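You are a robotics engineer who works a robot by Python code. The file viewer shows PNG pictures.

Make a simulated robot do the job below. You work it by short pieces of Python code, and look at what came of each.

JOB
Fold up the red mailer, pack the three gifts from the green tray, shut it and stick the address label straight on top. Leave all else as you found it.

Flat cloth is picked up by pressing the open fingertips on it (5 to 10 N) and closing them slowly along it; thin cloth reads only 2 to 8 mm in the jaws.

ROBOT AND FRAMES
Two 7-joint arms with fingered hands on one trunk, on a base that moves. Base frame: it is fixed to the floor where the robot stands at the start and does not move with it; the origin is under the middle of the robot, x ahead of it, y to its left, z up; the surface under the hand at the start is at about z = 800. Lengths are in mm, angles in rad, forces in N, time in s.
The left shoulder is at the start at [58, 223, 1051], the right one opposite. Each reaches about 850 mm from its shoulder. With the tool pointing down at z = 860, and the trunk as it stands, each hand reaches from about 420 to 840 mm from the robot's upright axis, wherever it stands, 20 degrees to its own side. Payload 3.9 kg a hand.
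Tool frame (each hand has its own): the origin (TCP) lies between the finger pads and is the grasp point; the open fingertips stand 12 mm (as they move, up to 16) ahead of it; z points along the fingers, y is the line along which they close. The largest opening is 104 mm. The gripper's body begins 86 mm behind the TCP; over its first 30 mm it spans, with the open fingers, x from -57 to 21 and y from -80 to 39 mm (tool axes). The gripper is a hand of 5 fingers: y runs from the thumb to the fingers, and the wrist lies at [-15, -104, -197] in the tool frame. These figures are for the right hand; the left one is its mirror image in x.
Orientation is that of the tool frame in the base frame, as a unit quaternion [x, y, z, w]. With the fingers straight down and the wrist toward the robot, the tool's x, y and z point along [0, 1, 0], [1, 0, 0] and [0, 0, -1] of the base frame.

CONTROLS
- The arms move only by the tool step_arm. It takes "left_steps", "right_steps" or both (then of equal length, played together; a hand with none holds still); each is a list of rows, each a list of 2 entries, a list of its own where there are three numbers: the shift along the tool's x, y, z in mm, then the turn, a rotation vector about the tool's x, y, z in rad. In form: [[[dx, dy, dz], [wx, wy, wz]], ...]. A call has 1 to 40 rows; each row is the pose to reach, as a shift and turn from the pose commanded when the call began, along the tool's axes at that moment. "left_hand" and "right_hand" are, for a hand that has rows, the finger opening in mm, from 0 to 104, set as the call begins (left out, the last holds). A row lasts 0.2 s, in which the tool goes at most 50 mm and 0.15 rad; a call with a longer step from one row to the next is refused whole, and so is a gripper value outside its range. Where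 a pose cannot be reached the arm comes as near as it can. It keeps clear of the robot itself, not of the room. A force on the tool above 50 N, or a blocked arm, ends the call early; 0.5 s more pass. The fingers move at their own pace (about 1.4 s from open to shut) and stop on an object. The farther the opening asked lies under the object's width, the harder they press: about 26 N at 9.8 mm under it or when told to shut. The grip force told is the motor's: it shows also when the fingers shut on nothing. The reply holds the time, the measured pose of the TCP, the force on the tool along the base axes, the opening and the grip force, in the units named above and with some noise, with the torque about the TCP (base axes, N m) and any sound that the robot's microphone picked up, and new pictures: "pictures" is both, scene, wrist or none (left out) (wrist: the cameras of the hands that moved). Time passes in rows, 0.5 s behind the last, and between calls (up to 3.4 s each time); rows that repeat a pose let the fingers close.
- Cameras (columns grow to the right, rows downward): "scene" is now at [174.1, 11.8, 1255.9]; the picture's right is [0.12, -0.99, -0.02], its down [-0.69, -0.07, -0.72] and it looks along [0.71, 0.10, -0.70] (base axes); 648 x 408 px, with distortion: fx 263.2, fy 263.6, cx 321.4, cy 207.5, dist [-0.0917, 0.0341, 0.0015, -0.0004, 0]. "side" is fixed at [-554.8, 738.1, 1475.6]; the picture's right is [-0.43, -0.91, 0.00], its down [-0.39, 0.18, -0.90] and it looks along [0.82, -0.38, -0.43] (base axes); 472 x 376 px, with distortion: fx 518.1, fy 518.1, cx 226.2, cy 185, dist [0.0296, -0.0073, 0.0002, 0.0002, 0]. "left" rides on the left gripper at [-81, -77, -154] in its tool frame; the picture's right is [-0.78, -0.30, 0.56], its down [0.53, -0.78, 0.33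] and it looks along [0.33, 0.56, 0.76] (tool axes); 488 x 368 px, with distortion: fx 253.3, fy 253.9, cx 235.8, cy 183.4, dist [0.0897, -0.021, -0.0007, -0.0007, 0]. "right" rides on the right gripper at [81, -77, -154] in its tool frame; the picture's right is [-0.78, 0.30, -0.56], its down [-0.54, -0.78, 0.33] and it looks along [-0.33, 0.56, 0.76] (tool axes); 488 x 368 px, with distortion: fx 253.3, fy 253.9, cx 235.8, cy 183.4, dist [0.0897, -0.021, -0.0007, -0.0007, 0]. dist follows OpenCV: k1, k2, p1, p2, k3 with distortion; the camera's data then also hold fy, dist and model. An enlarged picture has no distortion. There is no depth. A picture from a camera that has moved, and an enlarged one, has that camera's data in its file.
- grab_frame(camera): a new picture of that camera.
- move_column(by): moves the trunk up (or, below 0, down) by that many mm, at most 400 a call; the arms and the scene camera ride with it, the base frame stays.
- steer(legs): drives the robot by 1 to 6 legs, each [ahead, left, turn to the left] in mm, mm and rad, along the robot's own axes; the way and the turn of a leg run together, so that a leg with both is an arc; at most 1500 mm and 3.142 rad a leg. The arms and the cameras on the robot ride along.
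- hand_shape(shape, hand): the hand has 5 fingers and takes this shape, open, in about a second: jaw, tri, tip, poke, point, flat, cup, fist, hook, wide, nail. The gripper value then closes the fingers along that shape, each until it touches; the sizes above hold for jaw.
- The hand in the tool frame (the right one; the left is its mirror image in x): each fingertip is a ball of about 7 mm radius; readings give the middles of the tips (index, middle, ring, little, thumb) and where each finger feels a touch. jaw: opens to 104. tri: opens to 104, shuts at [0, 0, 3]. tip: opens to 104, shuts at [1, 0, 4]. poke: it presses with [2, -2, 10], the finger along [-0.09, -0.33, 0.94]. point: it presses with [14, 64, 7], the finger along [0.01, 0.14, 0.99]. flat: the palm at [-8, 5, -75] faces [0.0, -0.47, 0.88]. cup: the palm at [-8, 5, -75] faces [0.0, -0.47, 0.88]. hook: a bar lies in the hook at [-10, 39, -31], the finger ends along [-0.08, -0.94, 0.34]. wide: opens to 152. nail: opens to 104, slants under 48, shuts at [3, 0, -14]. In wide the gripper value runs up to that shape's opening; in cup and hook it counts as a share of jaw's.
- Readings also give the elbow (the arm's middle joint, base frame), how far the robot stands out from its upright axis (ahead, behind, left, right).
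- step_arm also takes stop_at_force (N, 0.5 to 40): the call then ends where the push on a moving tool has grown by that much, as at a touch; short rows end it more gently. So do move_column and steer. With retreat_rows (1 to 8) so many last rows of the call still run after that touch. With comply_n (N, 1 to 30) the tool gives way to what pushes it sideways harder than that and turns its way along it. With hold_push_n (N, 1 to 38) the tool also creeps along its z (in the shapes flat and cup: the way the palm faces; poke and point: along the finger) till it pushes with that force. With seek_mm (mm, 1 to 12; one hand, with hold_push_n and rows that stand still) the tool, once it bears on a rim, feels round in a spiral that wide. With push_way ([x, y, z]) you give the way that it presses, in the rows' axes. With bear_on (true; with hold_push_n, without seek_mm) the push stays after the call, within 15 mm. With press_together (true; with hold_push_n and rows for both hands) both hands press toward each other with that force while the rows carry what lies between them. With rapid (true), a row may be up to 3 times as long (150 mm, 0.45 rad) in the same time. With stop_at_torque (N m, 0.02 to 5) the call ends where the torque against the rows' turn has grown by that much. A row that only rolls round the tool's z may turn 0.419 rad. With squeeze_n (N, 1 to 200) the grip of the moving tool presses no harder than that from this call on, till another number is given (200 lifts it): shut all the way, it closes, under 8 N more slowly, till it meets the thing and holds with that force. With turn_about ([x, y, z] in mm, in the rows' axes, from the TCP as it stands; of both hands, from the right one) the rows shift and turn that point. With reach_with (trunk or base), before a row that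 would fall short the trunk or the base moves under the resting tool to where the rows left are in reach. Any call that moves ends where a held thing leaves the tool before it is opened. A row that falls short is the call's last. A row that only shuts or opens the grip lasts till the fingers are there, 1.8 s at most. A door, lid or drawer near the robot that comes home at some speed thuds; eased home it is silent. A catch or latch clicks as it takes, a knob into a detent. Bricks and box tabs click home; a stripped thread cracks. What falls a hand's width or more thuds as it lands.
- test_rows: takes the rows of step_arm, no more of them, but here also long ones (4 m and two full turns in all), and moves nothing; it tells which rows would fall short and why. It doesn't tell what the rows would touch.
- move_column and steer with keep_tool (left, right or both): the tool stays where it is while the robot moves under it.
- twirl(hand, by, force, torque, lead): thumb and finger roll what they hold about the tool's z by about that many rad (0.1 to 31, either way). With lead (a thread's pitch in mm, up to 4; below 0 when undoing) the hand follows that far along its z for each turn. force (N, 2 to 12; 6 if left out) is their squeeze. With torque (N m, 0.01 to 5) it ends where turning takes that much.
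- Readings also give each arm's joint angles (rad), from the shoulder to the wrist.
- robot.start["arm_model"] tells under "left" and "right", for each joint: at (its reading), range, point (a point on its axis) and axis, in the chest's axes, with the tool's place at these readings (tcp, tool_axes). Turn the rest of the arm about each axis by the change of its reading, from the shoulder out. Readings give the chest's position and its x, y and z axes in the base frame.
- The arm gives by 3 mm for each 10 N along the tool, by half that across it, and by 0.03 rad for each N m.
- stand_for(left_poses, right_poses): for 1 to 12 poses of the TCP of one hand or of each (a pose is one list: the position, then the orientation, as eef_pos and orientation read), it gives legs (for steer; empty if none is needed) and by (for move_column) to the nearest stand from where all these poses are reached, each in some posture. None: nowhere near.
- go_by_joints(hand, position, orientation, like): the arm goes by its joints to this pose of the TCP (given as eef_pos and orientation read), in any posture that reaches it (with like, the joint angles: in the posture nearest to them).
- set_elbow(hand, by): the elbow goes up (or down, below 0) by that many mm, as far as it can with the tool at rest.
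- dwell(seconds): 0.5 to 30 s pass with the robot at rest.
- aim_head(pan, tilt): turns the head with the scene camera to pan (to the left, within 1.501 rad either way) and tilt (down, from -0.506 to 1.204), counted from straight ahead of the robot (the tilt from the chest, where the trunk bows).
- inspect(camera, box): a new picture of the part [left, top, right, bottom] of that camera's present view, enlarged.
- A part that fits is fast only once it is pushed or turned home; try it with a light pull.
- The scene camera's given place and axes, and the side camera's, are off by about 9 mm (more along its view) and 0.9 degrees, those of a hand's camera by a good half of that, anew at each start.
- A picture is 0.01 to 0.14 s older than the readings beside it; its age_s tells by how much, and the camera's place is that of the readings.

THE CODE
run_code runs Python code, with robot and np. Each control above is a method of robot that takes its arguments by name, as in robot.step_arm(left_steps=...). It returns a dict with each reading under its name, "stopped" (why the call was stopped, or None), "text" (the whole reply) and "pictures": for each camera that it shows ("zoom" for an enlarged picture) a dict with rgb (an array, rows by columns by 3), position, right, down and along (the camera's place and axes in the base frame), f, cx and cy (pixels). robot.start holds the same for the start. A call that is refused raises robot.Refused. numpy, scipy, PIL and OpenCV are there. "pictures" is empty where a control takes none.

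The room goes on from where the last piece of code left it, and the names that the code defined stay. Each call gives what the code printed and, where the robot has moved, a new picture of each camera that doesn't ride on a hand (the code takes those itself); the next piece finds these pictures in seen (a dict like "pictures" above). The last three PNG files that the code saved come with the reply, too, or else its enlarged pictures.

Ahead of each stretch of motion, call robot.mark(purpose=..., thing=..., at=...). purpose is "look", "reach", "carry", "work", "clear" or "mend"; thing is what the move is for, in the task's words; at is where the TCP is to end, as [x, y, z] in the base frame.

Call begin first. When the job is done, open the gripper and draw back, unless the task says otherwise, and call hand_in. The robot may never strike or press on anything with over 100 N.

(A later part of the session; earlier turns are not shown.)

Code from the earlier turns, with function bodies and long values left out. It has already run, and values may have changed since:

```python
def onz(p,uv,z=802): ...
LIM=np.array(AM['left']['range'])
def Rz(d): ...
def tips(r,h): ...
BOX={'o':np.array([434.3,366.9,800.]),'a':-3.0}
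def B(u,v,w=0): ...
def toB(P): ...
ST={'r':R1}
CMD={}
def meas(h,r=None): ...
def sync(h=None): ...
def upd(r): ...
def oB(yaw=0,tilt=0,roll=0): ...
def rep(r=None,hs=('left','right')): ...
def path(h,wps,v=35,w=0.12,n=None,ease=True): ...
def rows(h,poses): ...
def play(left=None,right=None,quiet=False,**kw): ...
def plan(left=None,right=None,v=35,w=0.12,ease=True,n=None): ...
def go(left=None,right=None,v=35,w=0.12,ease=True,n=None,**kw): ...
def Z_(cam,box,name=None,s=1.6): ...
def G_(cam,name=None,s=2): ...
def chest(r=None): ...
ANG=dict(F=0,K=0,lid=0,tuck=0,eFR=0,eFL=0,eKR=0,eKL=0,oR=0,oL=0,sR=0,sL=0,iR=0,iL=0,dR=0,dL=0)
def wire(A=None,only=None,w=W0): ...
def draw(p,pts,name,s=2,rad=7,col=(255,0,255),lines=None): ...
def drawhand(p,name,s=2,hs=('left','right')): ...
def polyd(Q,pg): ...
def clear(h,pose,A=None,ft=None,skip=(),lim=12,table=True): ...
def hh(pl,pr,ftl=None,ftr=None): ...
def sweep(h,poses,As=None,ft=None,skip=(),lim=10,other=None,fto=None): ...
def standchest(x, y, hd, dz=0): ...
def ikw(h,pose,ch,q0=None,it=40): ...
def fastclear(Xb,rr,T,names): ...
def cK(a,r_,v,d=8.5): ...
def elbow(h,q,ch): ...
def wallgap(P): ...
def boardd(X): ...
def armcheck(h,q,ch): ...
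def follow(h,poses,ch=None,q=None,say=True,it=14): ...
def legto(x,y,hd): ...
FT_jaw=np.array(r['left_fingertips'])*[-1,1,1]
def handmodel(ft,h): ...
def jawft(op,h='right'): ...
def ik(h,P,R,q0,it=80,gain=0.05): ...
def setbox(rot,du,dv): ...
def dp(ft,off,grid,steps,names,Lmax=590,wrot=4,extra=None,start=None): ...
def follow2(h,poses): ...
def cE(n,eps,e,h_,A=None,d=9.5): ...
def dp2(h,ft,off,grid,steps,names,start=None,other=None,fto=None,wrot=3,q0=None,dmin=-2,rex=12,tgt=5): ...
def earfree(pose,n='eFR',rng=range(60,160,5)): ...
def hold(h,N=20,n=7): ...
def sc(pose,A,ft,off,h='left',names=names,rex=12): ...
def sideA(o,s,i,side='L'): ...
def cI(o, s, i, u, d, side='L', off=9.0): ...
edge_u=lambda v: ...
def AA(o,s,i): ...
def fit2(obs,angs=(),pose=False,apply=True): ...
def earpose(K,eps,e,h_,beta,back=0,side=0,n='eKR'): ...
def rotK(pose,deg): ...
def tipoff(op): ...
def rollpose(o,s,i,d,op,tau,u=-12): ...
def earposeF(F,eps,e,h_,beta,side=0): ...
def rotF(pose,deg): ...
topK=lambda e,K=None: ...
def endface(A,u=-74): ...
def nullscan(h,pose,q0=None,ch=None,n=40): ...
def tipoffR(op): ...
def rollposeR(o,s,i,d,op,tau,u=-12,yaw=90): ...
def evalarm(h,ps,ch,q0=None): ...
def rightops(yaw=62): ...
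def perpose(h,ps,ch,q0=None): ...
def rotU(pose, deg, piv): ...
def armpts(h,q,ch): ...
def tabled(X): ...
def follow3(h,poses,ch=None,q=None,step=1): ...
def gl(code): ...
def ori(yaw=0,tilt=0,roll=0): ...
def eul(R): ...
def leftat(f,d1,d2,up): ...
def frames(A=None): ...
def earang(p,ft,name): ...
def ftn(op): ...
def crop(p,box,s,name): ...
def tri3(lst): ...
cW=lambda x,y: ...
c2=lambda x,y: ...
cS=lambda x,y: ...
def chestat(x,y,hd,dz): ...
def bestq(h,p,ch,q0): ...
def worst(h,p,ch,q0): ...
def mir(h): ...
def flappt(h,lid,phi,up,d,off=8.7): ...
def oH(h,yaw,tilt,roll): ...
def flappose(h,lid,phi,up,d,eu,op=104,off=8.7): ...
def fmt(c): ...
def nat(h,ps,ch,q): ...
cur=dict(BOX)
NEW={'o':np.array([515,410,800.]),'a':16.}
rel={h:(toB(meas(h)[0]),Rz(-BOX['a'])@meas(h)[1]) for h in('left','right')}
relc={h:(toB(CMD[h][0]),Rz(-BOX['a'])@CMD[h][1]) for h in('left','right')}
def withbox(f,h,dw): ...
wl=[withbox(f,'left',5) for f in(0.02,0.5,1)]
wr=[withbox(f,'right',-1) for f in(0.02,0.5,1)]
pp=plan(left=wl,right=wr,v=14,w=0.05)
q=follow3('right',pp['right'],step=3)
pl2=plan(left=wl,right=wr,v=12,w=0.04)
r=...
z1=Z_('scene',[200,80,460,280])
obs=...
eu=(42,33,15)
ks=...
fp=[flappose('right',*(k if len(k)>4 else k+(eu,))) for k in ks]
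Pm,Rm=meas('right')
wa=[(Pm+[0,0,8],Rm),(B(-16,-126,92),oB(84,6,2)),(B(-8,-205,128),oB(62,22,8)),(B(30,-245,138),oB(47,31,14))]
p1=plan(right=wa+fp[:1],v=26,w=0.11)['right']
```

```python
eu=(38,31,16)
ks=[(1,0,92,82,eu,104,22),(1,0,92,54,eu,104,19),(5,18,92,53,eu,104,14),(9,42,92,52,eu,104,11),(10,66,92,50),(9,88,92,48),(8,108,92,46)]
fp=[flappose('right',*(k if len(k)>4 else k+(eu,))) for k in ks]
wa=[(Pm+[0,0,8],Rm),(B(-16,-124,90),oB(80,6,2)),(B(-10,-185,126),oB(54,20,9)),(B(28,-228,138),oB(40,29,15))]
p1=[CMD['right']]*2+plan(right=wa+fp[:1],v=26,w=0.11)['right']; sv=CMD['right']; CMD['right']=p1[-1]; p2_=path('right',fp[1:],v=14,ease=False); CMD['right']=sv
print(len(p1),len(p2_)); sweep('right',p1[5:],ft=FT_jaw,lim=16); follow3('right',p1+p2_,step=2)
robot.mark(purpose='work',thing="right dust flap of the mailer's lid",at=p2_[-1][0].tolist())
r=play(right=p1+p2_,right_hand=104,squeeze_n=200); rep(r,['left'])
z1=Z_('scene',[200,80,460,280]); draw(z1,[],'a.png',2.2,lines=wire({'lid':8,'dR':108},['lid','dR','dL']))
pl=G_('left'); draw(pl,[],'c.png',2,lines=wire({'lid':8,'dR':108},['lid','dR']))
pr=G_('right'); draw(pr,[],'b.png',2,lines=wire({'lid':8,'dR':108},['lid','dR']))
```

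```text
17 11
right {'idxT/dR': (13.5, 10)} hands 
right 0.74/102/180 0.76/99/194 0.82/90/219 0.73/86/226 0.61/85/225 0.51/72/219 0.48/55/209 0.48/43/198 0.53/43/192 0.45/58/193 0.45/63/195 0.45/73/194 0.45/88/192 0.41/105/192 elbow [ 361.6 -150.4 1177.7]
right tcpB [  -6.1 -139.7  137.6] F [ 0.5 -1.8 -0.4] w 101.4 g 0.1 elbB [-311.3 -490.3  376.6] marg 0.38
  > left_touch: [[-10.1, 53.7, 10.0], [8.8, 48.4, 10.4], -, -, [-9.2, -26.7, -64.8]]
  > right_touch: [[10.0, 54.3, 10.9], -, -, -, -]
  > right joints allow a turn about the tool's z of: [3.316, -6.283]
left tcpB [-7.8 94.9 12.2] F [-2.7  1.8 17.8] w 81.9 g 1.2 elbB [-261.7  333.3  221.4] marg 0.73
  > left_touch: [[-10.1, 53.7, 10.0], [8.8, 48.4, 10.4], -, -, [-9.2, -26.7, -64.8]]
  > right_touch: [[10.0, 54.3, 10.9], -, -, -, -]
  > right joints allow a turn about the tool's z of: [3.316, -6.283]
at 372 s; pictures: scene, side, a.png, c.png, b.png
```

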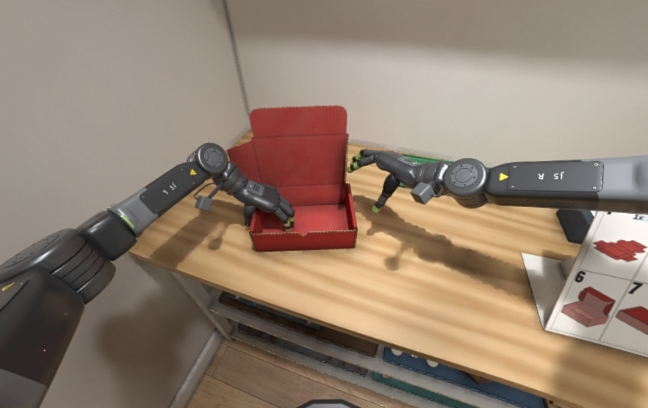

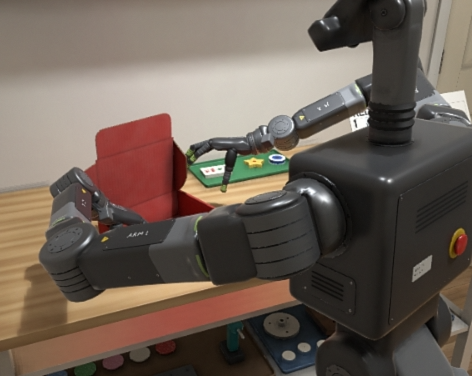

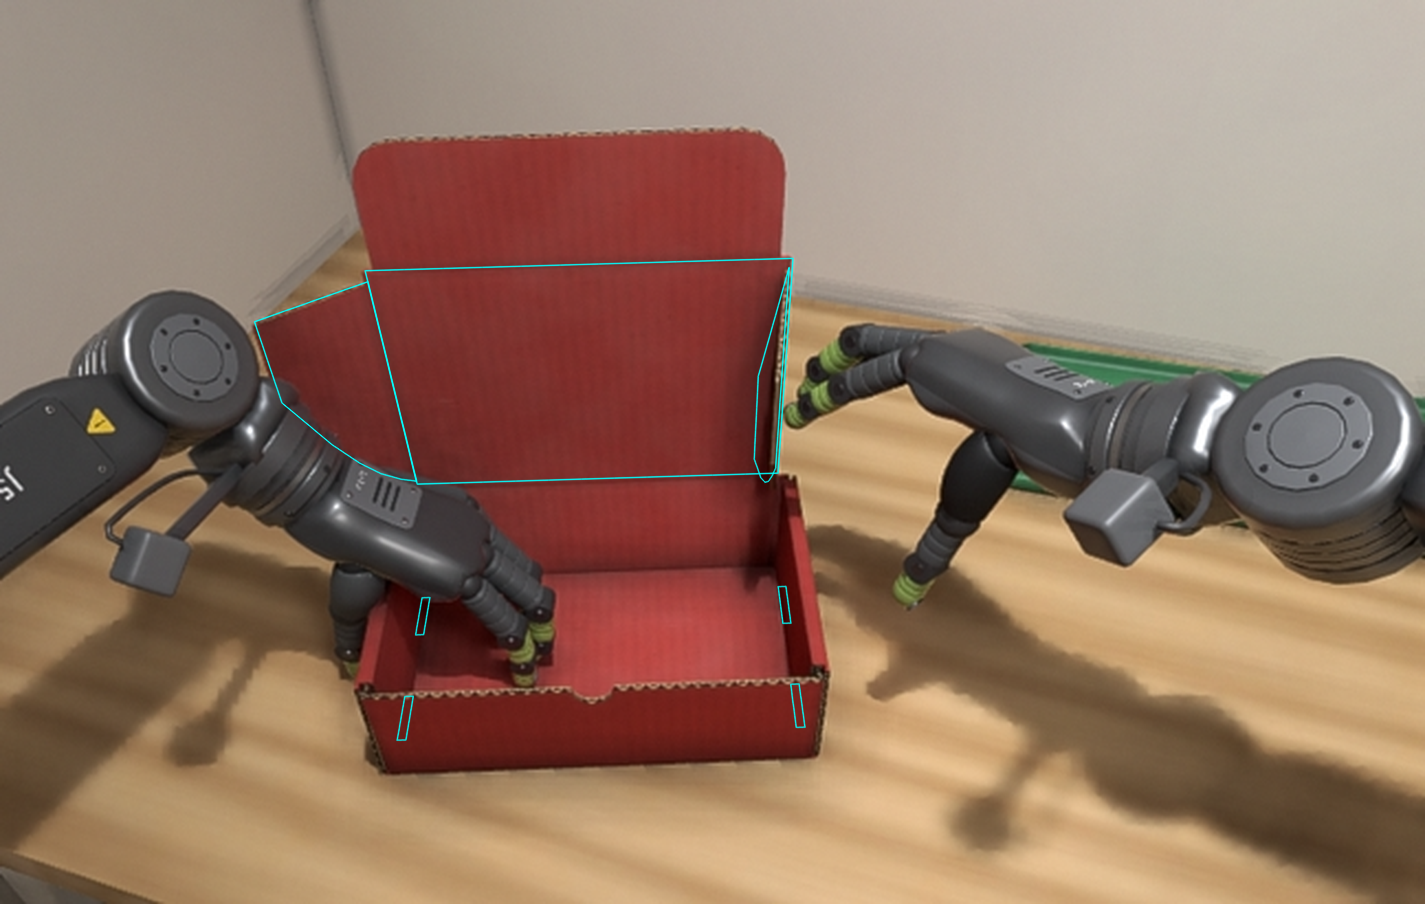

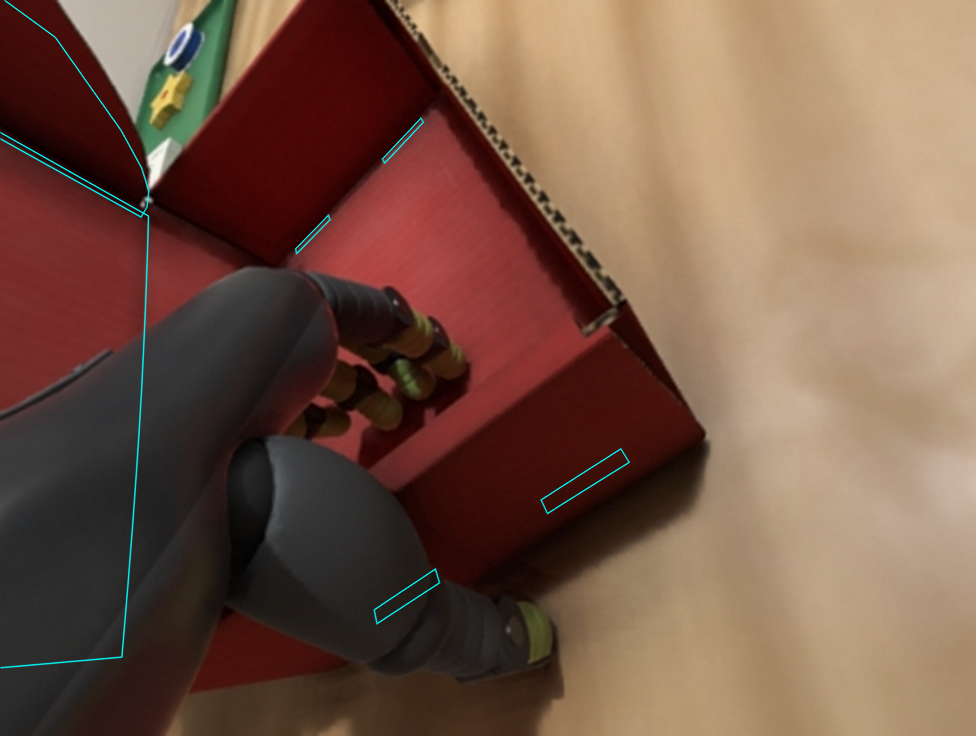

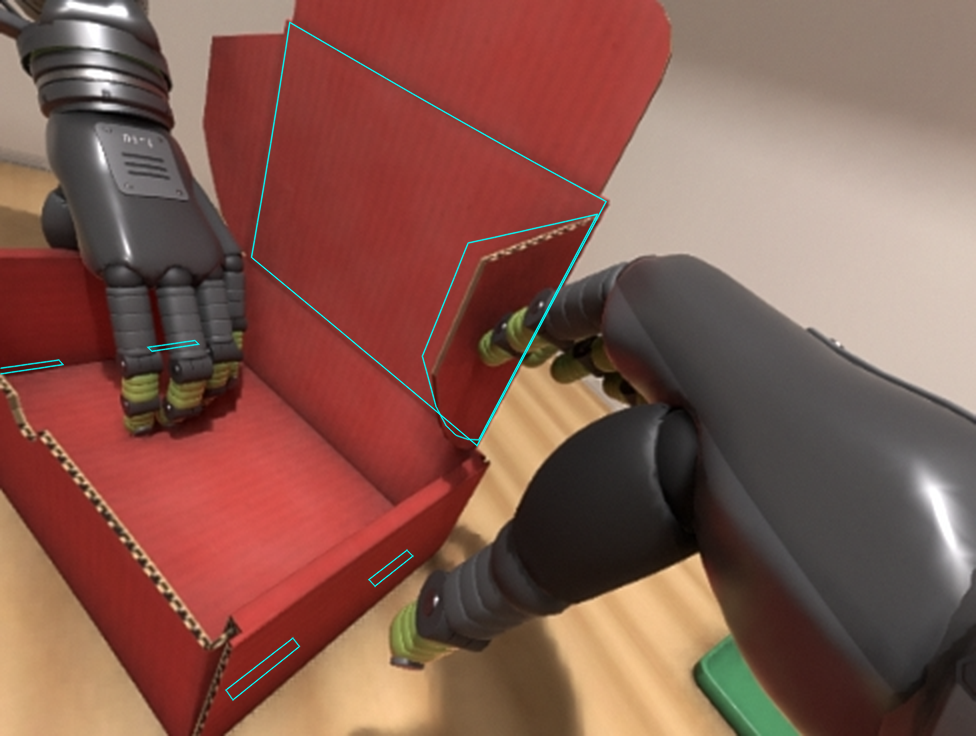

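```python
ANG.update(lid=6,dR=53)
stN=(20,240,0.283,75); chN=chestat(*stN); x0,y0,h0=ST['r']['robot x, y, heading']; dB=np.array([stN[0]-x0,stN[1]-y0,0]); print(dB)
hovT=(np.array([785,125,905.]),ori(-3,12,0)); parkL=(B(-20,225,135),oH('left',56,26,10))
wr=[(B(-8,-185,140),oB(34,29,14)),(B(30,-255,135),oB(12,20,7)),(hovT[0]-dB,hovT[1])]
Pl,Rl=CMD['left']
wl=[(Pl+[0,0,30],Rl),(B(-12,104,112),oH('left',84,6,2)),(parkL[0]-dB,parkL[1])]
pp=plan(left=wl,right=wr,v=26,w=0.1); print(len(pp['left']))
sweep('right',pp['right'][3:],ft=FT_jaw,lim=14); sweep('left',[(p-[0,0,10],R) for p,R in pp['left'][3:]],lim=14)
qr=follow3('right',pp['right']); ql=follow3('left',pp['left'])
follow3('right',[hovT],chN,qr); follow3('left',[parkL],chN,ql); print(worst('left',parkL,chN,ql),worst('right',(hovT[0]-dB,hovT[1]),chest(),qr),fmt(clear('left',parkL,lim=40)))
```

```text
[38.3 31.1  0. ]
15
right {} hands 
left {} hands 
right 0.35/108/196 0.33/104/200 0.31/101/203 0.28/105/210 0.33/105/216 0.38/105/222 0.38/107/227 0.38/106/231 0.38/105/232 0.38/103/233 0.38/101/232 0.38/99/231 0.38/98/229 0.38/97/226 0.38/98/224 elbow [ 385.2  -97.1 1180.2]
left 0.71/163/169 0.69/160/184 0.69/155/200 0.69/149/212 0.69/143/222 0.71/136/227 0.76/128/228 0.72/118/228 0.69/109/228 0.66/101/228 0.64/95/228 0.63/89/225 0.63/85/220 0.64/82/215 0.67/81/211 elbow [ -31.6  743.2 1054.5]
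right 0.38/105/224 elbow [ 418.1  -59.6 1179.7]
left 0.65/43/210 elbow [   7.   778.7 1054.1]
(np.float64(0.83), 34, 132) (np.float64(1.01), 43, 65) {}
at 372 s; pictures: none, as the robot has not moved
```

```python
for pk in[(B(10,230,135),oH('left',65,30,8)),(B(15,225,135),oH('left',72,28,6))]:
    print(fmt(clear('left',pk,lim=40)),worst('left',pk,chN,ql)); follow3('left',[pk],chN,ql)
parkL=(B(12,228,135),oH('left',68,30,7))
wl=[(Pl+[0,0,30],Rl),(B(-12,104,112),oH('left',86,6,2)),(parkL[0]-dB,parkL[1])]
pp=plan(left=wl,right=wr,v=26,w=0.1); sweep('left',[(p-[0,0,10],R) for p,R in pp['left'][3:]],lim=14)
robot.mark(purpose='reach',thing='gift tags box on the green tray',at=hovT[0].tolist())
r=play(left=pp['left'],right=pp['right'],right_hand=84)
print('cmd-meas',[ (CMD[h][0]-meas(h)[0]).round(1) for h in('left','right')])
sync('left')
print(armcheck('left',np.array(r['left_joint angles']),chest()),armcheck('right',np.array(r['right_joint angles']),chest()))
```

```text
{'ringT/dL': 38.1, 'ring/dL': 38.6, 'midT/dL': 39.6} (np.float64(1.09), 39, 119)
left 0.91/53/198 elbow [  48.5  766.5 1032.8]
{'litT/dL': 28.4, 'ringT/dL': 29.5, 'ring/dL': 29.5, 'lit/dL': 32.7, 'midT/dL': 36.3, 'mid/dL': 36.4} (np.float64(1.0), 44, 134)
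left 0.83/60/205 elbow [  76.6  758.6 1031.8]
left {} hands 
left tcpB [-33.2 207.  127.1] F [-0.3 -0.6 -0.5] w 85.6 g 0.1 elbB [-374.6  454.6  232.7] marg 0.92
right tcpB [ 128.5 -371.9  104.7] F [-0.3 -0.2 -0.1] w 82.2 g 0.0 elbB [-273.4 -435.2  404.2] marg 0.23
  > left joints allow a turn about the tool's z of: [5.236, -0.524]
  > right joints allow a turn about the tool's z of: [1.222, -0.349]
cmd-meas [array([-1.4,  2.5,  7.9]), array([-0.5, -0.9,  0.3])]
87.92041804812357 110.7180254907899
at 376 s; pictures: scene, side
```

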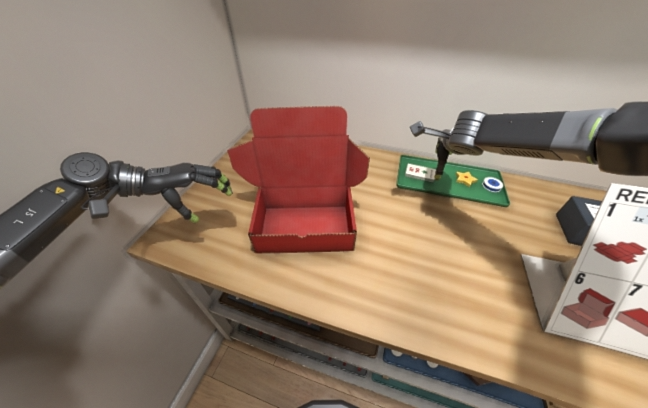

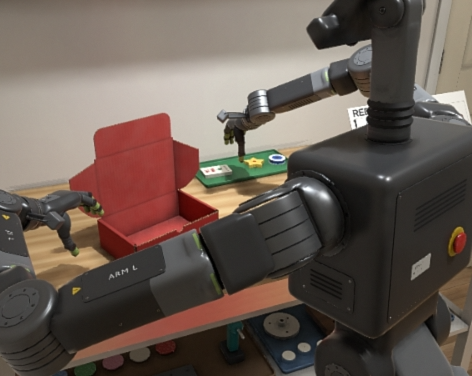

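```python
gA=Z_('scene',[390,140,520,220]); lA=Z_('scene',[545,175,625,255]); rA=G_('right')
leg=legto(*stN[:3]); print(leg)
robot.mark(purpose='reach',thing='gift tags box on the green tray',at=hovT[0].tolist())
r=upd(robot.steer(legs=[leg])); sync(); rep(); print(r['robot x, y, heading'],r['stopped'])
gB=Z_('scene',[400,150,550,240],'a.png',2.2); rB=G_('right','b.png',2); lB=Z_('scene',[565,190,645,270],'c.png',2)
```

```text
[45.36477056064025, 19.196030630848334, 0.0]
left tcpB [ 10.8 225.3 128.9] F [-0.8  0.4 -0.6] w 85.6 g 0.0 elbB [-331.8  471.6  234.8] marg 0.92
right tcpB [ 174.9 -355.6  104.9] F [ 0.4 -0.4 -0.1] w 82.2 g 0.0 elbB [-227.3 -414.1  403.4] marg 0.23
[23.0, 236.6, 0.287] None
at 378 s; pictures: scene, side, a.png, b.png, c.png
```

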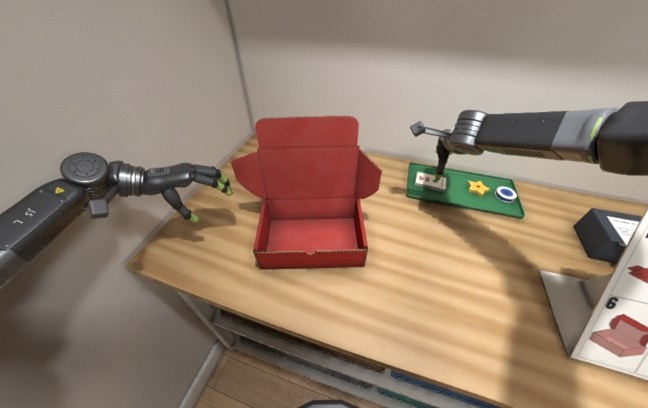

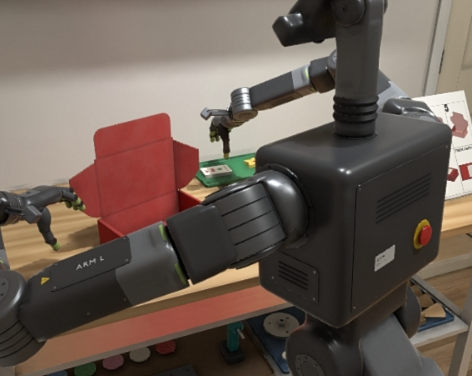

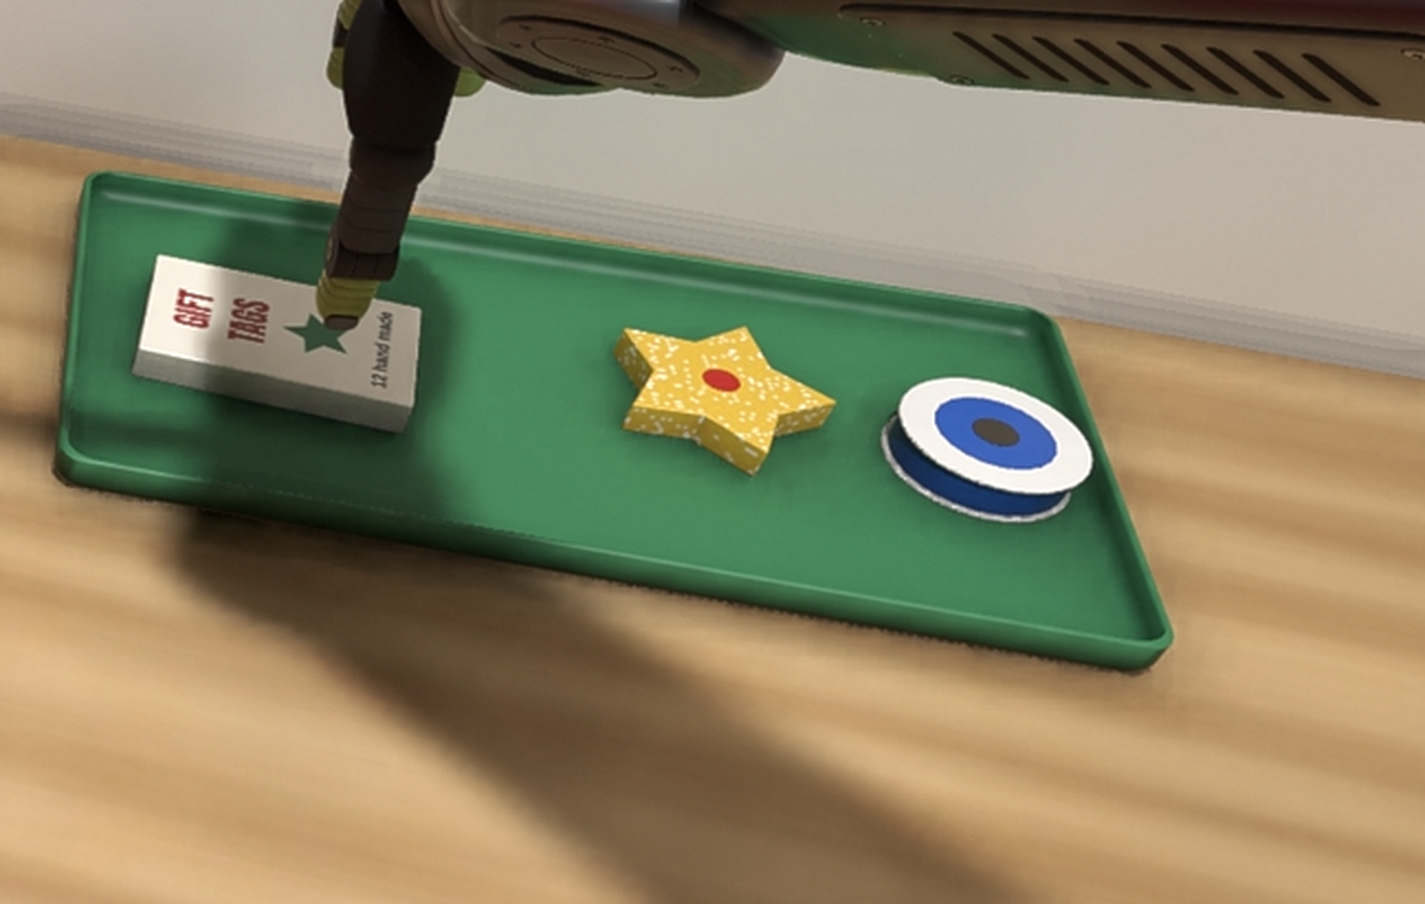

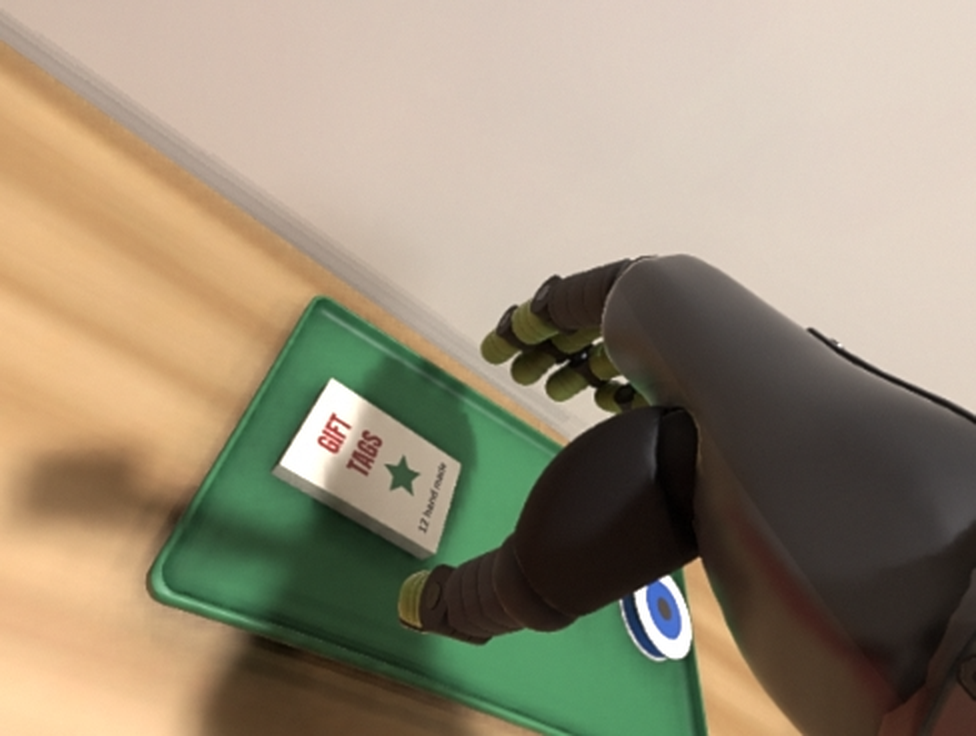

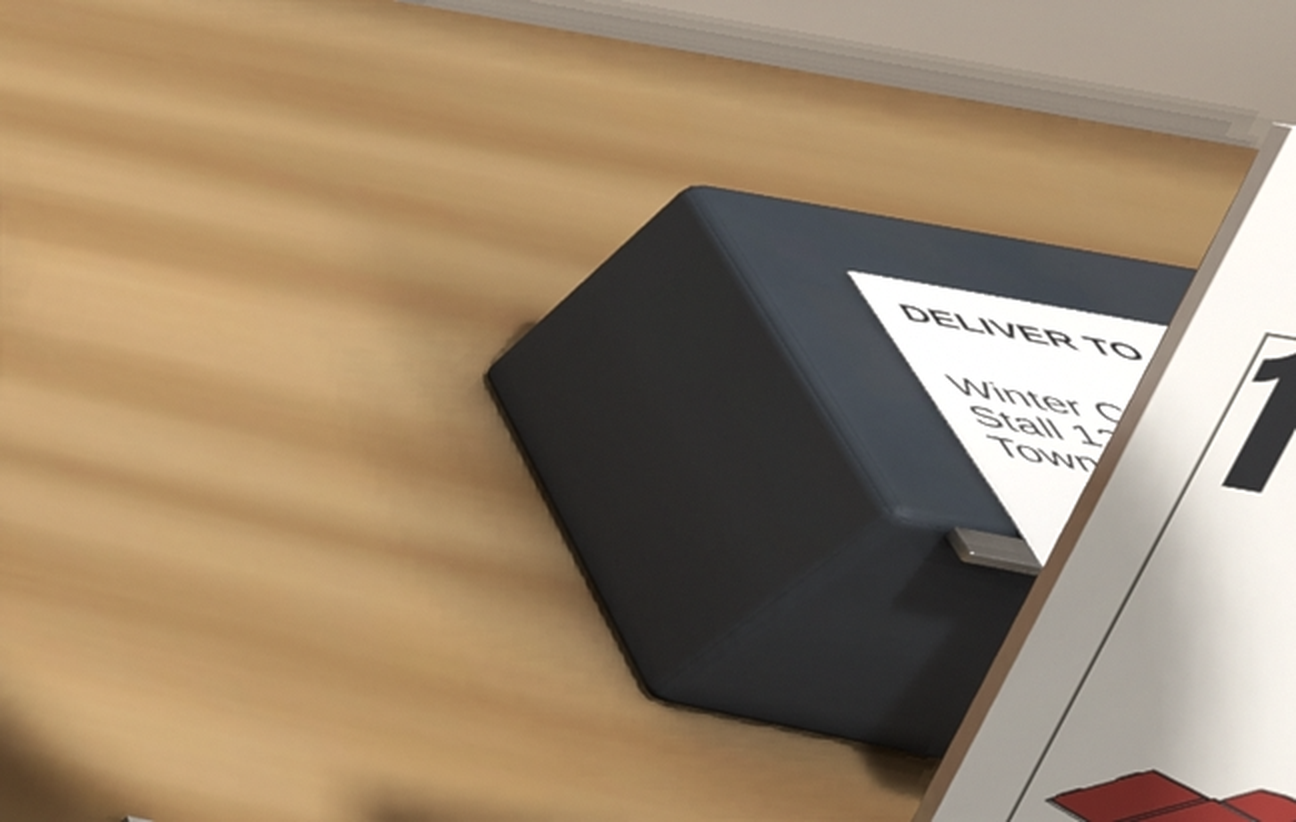

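```python
g=lambda x,y:(gB,((x+.5)/2.2-.5,(y+.5)/2.2-.5)); rr_=lambda x,y:(rB,((x+.5)/2-.5,(y+.5)/2-.5))
TG=[]
for a_,b_ in[((158,255),(334,378)),((420,309),(461,460)),((412,404),(434,553)),((139,347),(278,463)),((996,431),(666,607))]:
    X,e=tri3([g(*a_),rr_(*b_)]); TG.append(X); print(X,e)
for z in(820,823):
    print(z,[onz(*g(*uv),z).round(1).tolist() for uv in[(158,255),(420,309),(412,404),(139,347)]]); print('  r',[onz(*rr_(*uv),z).round(1).tolist() for uv in[(334,378),(461,460),(434,553),(278,463)]])
print('bottom',[onz(*g(*uv),803).round(1).tolist() for uv in[(134,373),(404,433),(753,476),(624,429)]])
for z in(815,818,821): print('star',z,[onz(*g(*uv),z).round(1)[:2].tolist() for uv in[(721,380),(626,328),(746,326),(836,402),(760,454),(633,408)]])
for z in(818,821,824): print('spool',z,[onz(*g(*uv),z).round(1)[:2].tolist() for uv in[(996,431),(899,408),(1092,462),(965,378),(1030,494)]])
print('spool bottom',[onz(*g(*uv),804).round(1)[:2].tolist() for uv in[(882,440),(1015,522)]])
print('tray',[onz(*g(*uv),814).round(1)[:2].tolist() for uv in[(58,445),(1172,640),(1050,308),(92,172)]])
```

```text
[850.9 163.6 818.1] [0.5, 0.5]
[846.1  74.  815.5] [0.2, 0.2]
[785.7  81.6 820.1] [0.5, 0.5]
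[793.8 169.9 819.8] [0.5, 0.5]
[ 819.5 -101.2  821.4] [0.4, 0.4]
820 [[848.1, 164.5, 820.0], [839.7, 75.9, 820.0], [786.3, 81.0, 820.0], [793.6, 169.5, 820.0]]
  r [[849.6, 163.4, 820.0], [842.9, 76.6, 820.0], [785.5, 82.1, 820.0], [793.7, 170.4, 820.0]]
823 [[843.9, 165.1, 823.0], [835.5, 77.0, 823.0], [782.5, 82.1, 823.0], [789.7, 170.1, 823.0]]
  r [[847.3, 164.1, 823.0], [840.7, 78.4, 823.0], [784.1, 83.9, 823.0], [792.1, 171.0, 823.0]]
bottom [[800.5, 167.4, 803.0], [791.7, 78.1, 803.0], [798.8, -32.2, 803.0], [812.8, 6.3, 803.0]]
star 815 [[832.3, -22.0], [853.7, 5.7], [865.4, -34.4], [829.9, -57.4], [795.6, -29.1], [809.4, 8.2]]
star 818 [[828.2, -20.4], [849.5, 7.3], [861.1, -32.6], [825.9, -55.5], [791.8, -27.4], [805.5, 9.7]]
star 821 [[824.2, -18.7], [845.3, 8.8], [856.9, -30.8], [821.8, -53.6], [787.9, -25.7], [801.6, 11.2]]
spool 818 [[823.6, -103.3], [827.9, -75.0], [815.0, -129.7], [850.1, -99.1], [793.3, -107.1]]
spool 821 [[819.5, -101.1], [823.9, -73.0], [811.0, -127.4], [846.0, -97.0], [789.5, -104.9]]
spool 824 [[815.5, -99.0], [819.8, -71.0], [807.0, -125.1], [841.8, -94.8], [785.6, -102.7]]
spool bottom [[827.7, -75.8], [795.6, -109.7]]
tray [[742.4, 192.7], [738.9, -136.4], [904.3, -138.3], [902.8, 188.5]]
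at 378 s; pictures: none, as the robot has not moved
```

```python
xs,ys,hs=ST['r']['robot x, y, heading']; qR=np.array(ST['r']['right_joint angles']); print(qR,LIM.round(2).tolist())
GP={'tags':((818,122,820),-5),'star':((829,-21,820),-21),'spool':((819.5,-101,820.5),-20)}
for dz in(75,50,30):
    ch=chestat(xs,ys,hs,dz); print('dz',dz)
    for k,(P,yw) in GP.items():
        p=(np.array(P,float),ori(yw,1.5,0)); o=bestq('right',p,ch,qR)
        print(k,nat('right',[p],ch,qR), None if o is None else ' | '.join('%.2f/%d/%d y%d z%d'%(x[0],x[1],x[2],x[3][1],x[3][2]) for x in [x for x in o if x[0]>0.1][::6]))
    print('box',nat('right',[(B(19,54,17),oB(0,1,0)),(B(19,54,110),oB(0,6,0)),(B(20,-62,17),oB(0,1,0))],ch,qR))
```

```text
[ 1.9  0.6 -2.3  1.2  1.1 -0.7  1.4] [[-1.15, 2.97], [-0.4, 2.57], [-2.57, 2.57], [0.03, 2.51], [-2.86, 2.86], [-2.01, 2.01], [-3.0, 3.0]]
dz 75
tags (0.43, 107.42, 161.91) 0.40/177/136 y106 z1009 | 0.54/139/128 y70 z1001 | 0.55/106/141 y32 z1014 | 0.55/89/163 y10 z1042 | 0.55/90/159 y4 z1074 | 0.34/111/164 y18 z1114
star (0.42, 67.97, 161.91) 0.42/112/152 y39 z1024 | 0.42/88/149 y12 z1021 | 0.42/68/156 y-13 z1029 | 0.42/57/161 y-29 z1050 | 0.42/58/160 y-35 z1074 | 0.36/70/164 y-24 z1103
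spool (0.44, 12.09, 162.41) 0.44/55/151 y-2 z1023 | 0.44/38/145 y-32 z1017 | 0.44/20/157 y-59 z1029 | 0.44/8/161 y-74 z1050 | 0.44/7/164 y-79 z1077 | 0.37/14/165 y-72 z1105
box (0.35, 165.15, 159.85)
dz 50
tags (0.39, 85.55, 161.91) 0.38/178/94 y115 z966 | 0.57/125/86 y62 z958 | 0.74/79/106 y16 z979 | 0.74/56/147 y-16 z1019 | 0.74/61/159 y-21 z1065 | 0.30/91/164 y-2 z1119
star (0.39, 47.13, 161.91) 0.58/114/106 y51 z978 | 0.65/69/102 y4 z974 | 0.65/35/122 y-39 z994 | 0.65/25/155 y-64 z1027 | 0.65/30/165 y-68 z1068 | 0.30/51/160 y-50 z1108
spool (0.4, -3.65, 162.41) 0.65/66/105 y7 z977 | 0.65/29/100 y-39 z972 | 0.65/3/122 y-81 z995 | 0.65/-12/156 y-104 z1028 | 0.65/-14/163 y-111 z1068 | 0.31/-1/165 y-96 z1110
box (0.37, 156.52, 159.85)
dz 30
tags (0.38, 70.6, 161.91) 0.38/179/67 y121 z940 | 0.59/117/60 y58 z932 | 0.78/64/85 y2 z957 | 0.85/37/131 y-29 z1003 | 0.85/42/163 y-37 z1056 | 0.30/77/160 y-16 z1115
star (0.38, 33.96, 161.91) 0.58/114/76 y57 z948 | 0.76/59/71 y0 z944 | 0.77/17/96 y-50 z968 | 0.77/5/137 y-80 z1010 | 0.77/13/162 y-84 z1056 | 0.30/38/163 y-67 z1108
spool (0.38, -13.51, 162.41) 0.71/69/76 y10 z948 | 0.77/17/74 y-47 z946 | 0.77/-13/101 y-94 z973 | 0.77/-21/143 y-122 z1015 | 0.77/-25/162 y-126 z1057 | 0.30/-10/164 y-109 z1107
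box (0.38, 146.39, 159.85)
at 378 s; pictures: none, as the robot has not moved
```

```python
r=upd(robot.hand_shape(shape='tri',hand='right')); FTt=np.array(r['right_fingertips']); print(FTt,r['right_gripper_width'])
for yw,ro in[(-20,-12),(-22,-16),(-15,-18)]:
    p=(np.array(GP['spool'][0],float),ori(yw,1.5,ro)); print(yw,ro,nat('right',[p],chest(),qR),worst('right',p,chest(),qR))
z1=Z_('scene',[200,100,420,280]); draw(z1,[],'a.png',2.2,lines=wire(ANG))
```

```text
[[  8.3  58.7   3. ]
 [ -9.   57.2   4.2]
 [-25.1  -6.4 -53.1]
 [-36.6  -8.6 -57.9]
 [  0.  -58.8   2.1]] 103.4
-20 -12 (0.33, 46.93, 161.28) (np.float64(0.33), 43, 158)
-22 -16 (0.13, 74.71, 159.05) None
-15 -18 (0.34, 53.98, 157.54) (np.float64(0.34), 49, 154)
at 379 s; pictures: scene, side, a.png
```

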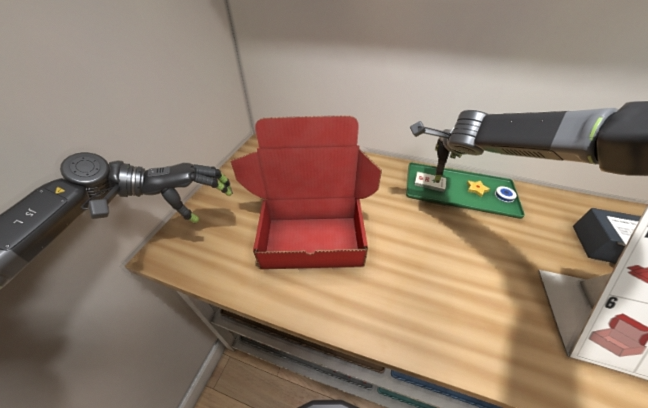

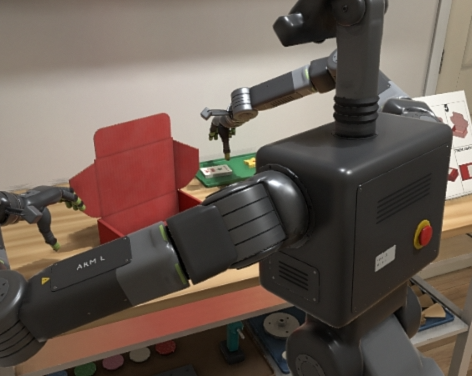

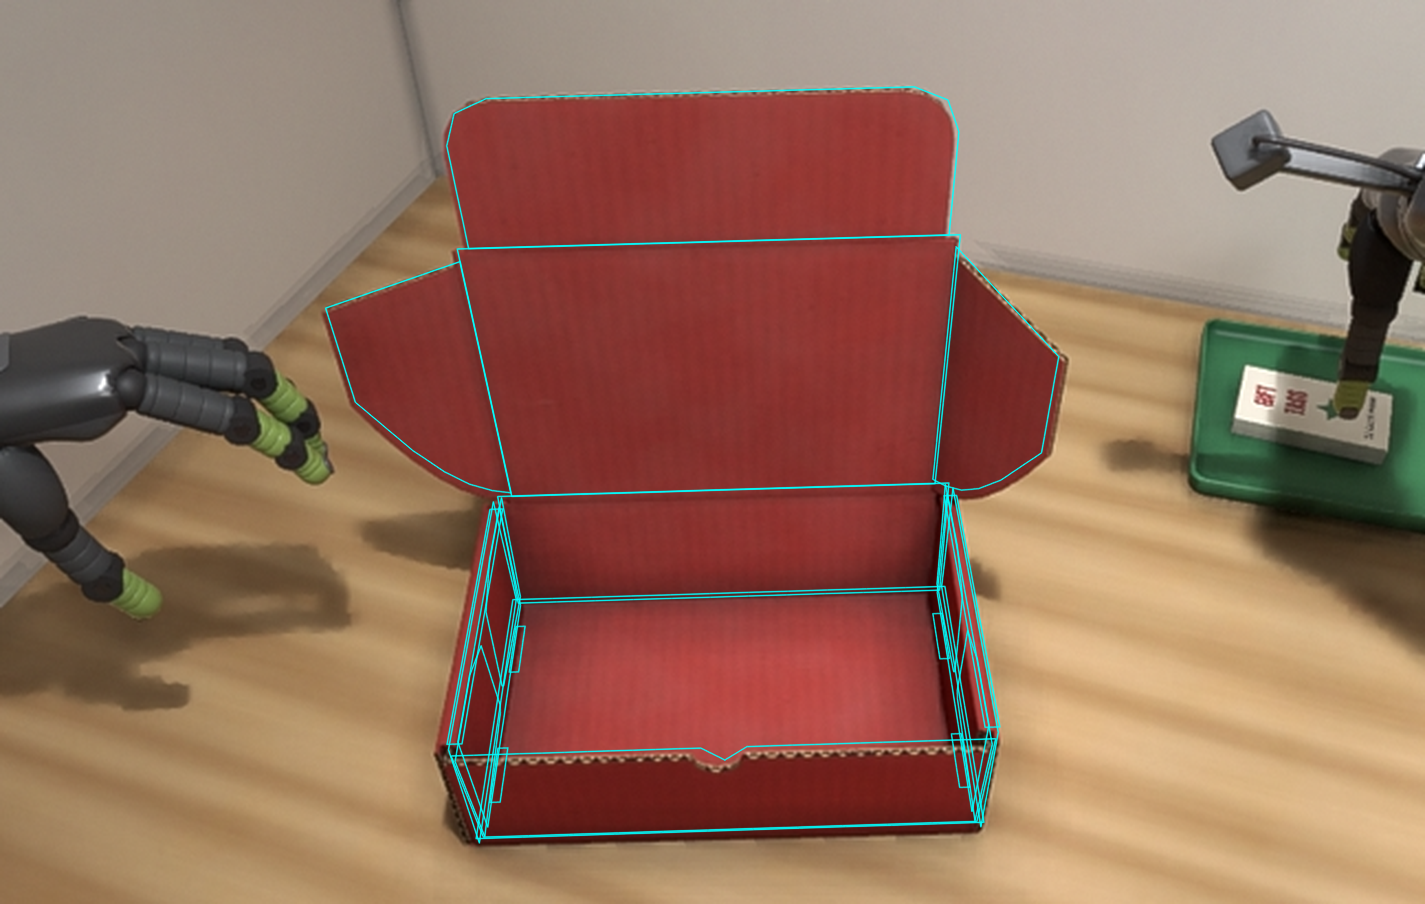

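```python
obs=[(z1,(322,310),2.2,'dL',(272,176)),(z1,(1066,358),2.2,'dR',(272,-176,1.8)),(z1,(453,251),2.2,'lid',(301,110.7)),(z1,(957,236),2.2,'lid',(301,-110.7)),(z1,(444,760),2.2,'F',(-151.7,118,1.8)),(z1,(992,746),2.2,'F',(-151.7,-118,1.8)),(z1,(467,843),2.2,'oL',(-78,121,0.3)),(z1,(983,829),2.2,'oR',(-78,-121,0.3)),(z1,(945,486),2.2,'K',(151.5,-118))]
fit2(obs,('lid','F','K','dR'),pose=True)
Rg=ori(-5,1,0); Pg=np.array([818,122,820.])
robot.mark(purpose='reach',thing='gift tags box',at=Pg.tolist())
r=go(right=[(Pg+[-4,0,40],ori(-5,3,0)),(Pg,Rg)],v=16,right_hand=74)
print(tips(r,'right')[[0,1,4]])
if not r['stopped'] and abs(r['right_force'][2])<6:
    r=play(right=[CMD['right']]*4,right_hand=0,squeeze_n=10); print(tips(r,'right')[[0,1,4]])
rB=G_('right','b.png',2)
```

```text
box [511.8 412.4 800. ] 17.07 {'lid': 5.7, 'F': 84.9, 'K': 84.8, 'dR': 49.3} res [0.4 0.9 0.1 1.1 0.2 0.3 0.3 0.3 0.8]
right tcpB [ 206.9 -367.5   19.8] F [ 0.7 -0.3  0. ] w 76.6 g 0.1 elbB [-186.9 -366.3  305.5] marg 0.51
  > right joints allow a turn about the tool's z of: [0.349, -0.349]
[[862.2 126.6 816.6]
 [860.7 108.6 816.5]
 [772.8 125.9 816. ]]
right tcpB [ 207.1 -367.5   19.6] F [0.2 0.4 0. ] w 49.2 g 10.4 elbB [-186.9 -366.3  305.5] marg 0.51
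  > right_touch: [[9.3, 25.7, 3.9], [-8.5, 24.1, 3.8], -, -, [-0.5, -31.0, 2.3]]
  > right joints allow a turn about the tool's z of: [0.349, -0.349]
[[847.  127.9 815.5]
 [845.5 110.7 815.4]
 [780.4 124.8 815.7]]
at 383 s; pictures: scene, side, b.png
```

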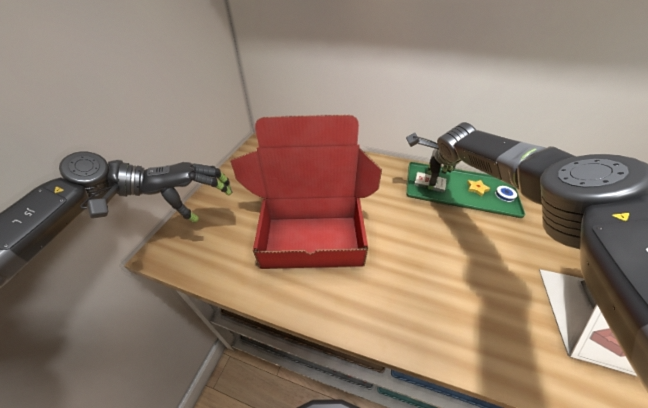

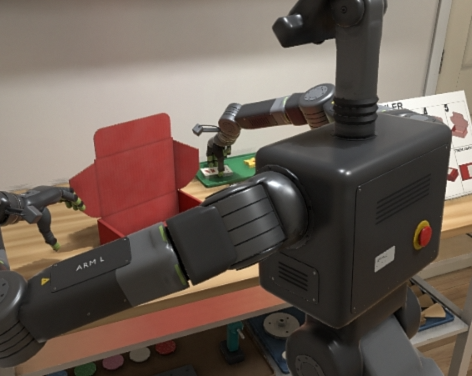

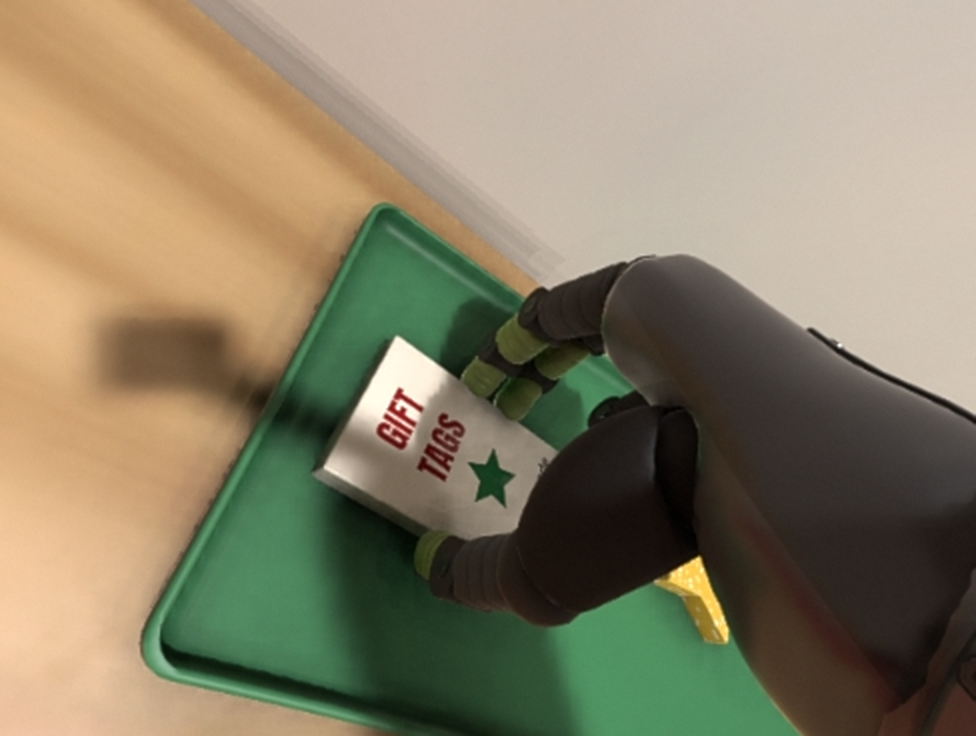

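```python
ft=np.array(ST['r']['right_fingertips'])
wp=[(Pg+[-3,0,28],ori(-5,3,0)),(B(120,-325,92),oB(-12,8,0)),(B(-12,-235,116),oB(4,10,0)),(B(-26,-110,116),oB(6,9,0)),(B(4,30,108),oB(1,5,0)),(B(20,54,62),oB(0,2,0)),(B(22,54,18.5),oB(0,1,0))]
p1=plan(right=wp,v=30,w=0.1)['right']; print(len(p1)); sweep('right',p1,ft=ft,lim=20,other=meas('left')); follow3('right',p1,step=2)
t=robot.test_rows(right_steps=rows('right',p1))['text']; print(t[:300])
if t.startswith('every'):
    robot.mark(purpose='carry',thing='gift tags box',at=p1[-1][0].tolist())
    r=play(right=p1)
    rB=G_('right','b.png',2); pl=G_('left','c.png',2)
```

```text
27
right {'thT/base': (3.7, 26), 'midT/base': (4.0, 26), 'idxT/base': (4.2, 26), 'thT/table': (6.7, 26), 'midT/table': (7.0, 26), 'idxT/table': (7.2, 26), 'mid/base': (9.0, 26), 'idx/base': (9.1, 26), 'th/base': (9.3, 26), 'idx/K': (9.5, 26), 'mid/K': (9.9, 26), 'mid/table': (12.0, 26), 'idx/table': (12.1, 26), 'th/table': (12.3, 26), 'idx/lid': (12.4, 25), 'mid/lid': (12.7, 25), 'idxT/K': (18.3, 26), 'midT/K': (18.3, 26), 'idx/dR': (19.6, 14)} hands (74, 'idx', 'cam', 26)
right 0.48/95/181 0.42/90/202 0.38/94/215 0.38/100/224 0.38/110/233 0.39/125/239 0.38/128/240 0.37/120/241 0.45/133/243 0.58/167/245 0.58/203/244 0.47/227/237 0.41/236/199 0.38/235/161 elbow [ 421.4  146.8 1135.5]
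every row is in reach
right fingertips at the last pose, as now bent (base frame): [[541.0, 488.0, 817.0], [546.0, 471.0, 816.0], [515.0, 445.0, 880.0], [519.0, 434.0, 886.0], [481.0, 460.0, 816.0]]
right tcpB [19.9 54.2 19.9] F [-0.5 -0.2 -1.1] w 48.4 g 9.6 elbB [-165.6 -232.9  330.6] marg 0.40
  > right_touch: [[9.4, 24.0, 4.2], [-7.9, 23.8, 4.0], -, -, [0.9, -31.2, 2.9]]
  > right joints allow a turn about the tool's z of: [1.047, -0.873]
at 389 s; pictures: scene, side, b.png, c.png
```

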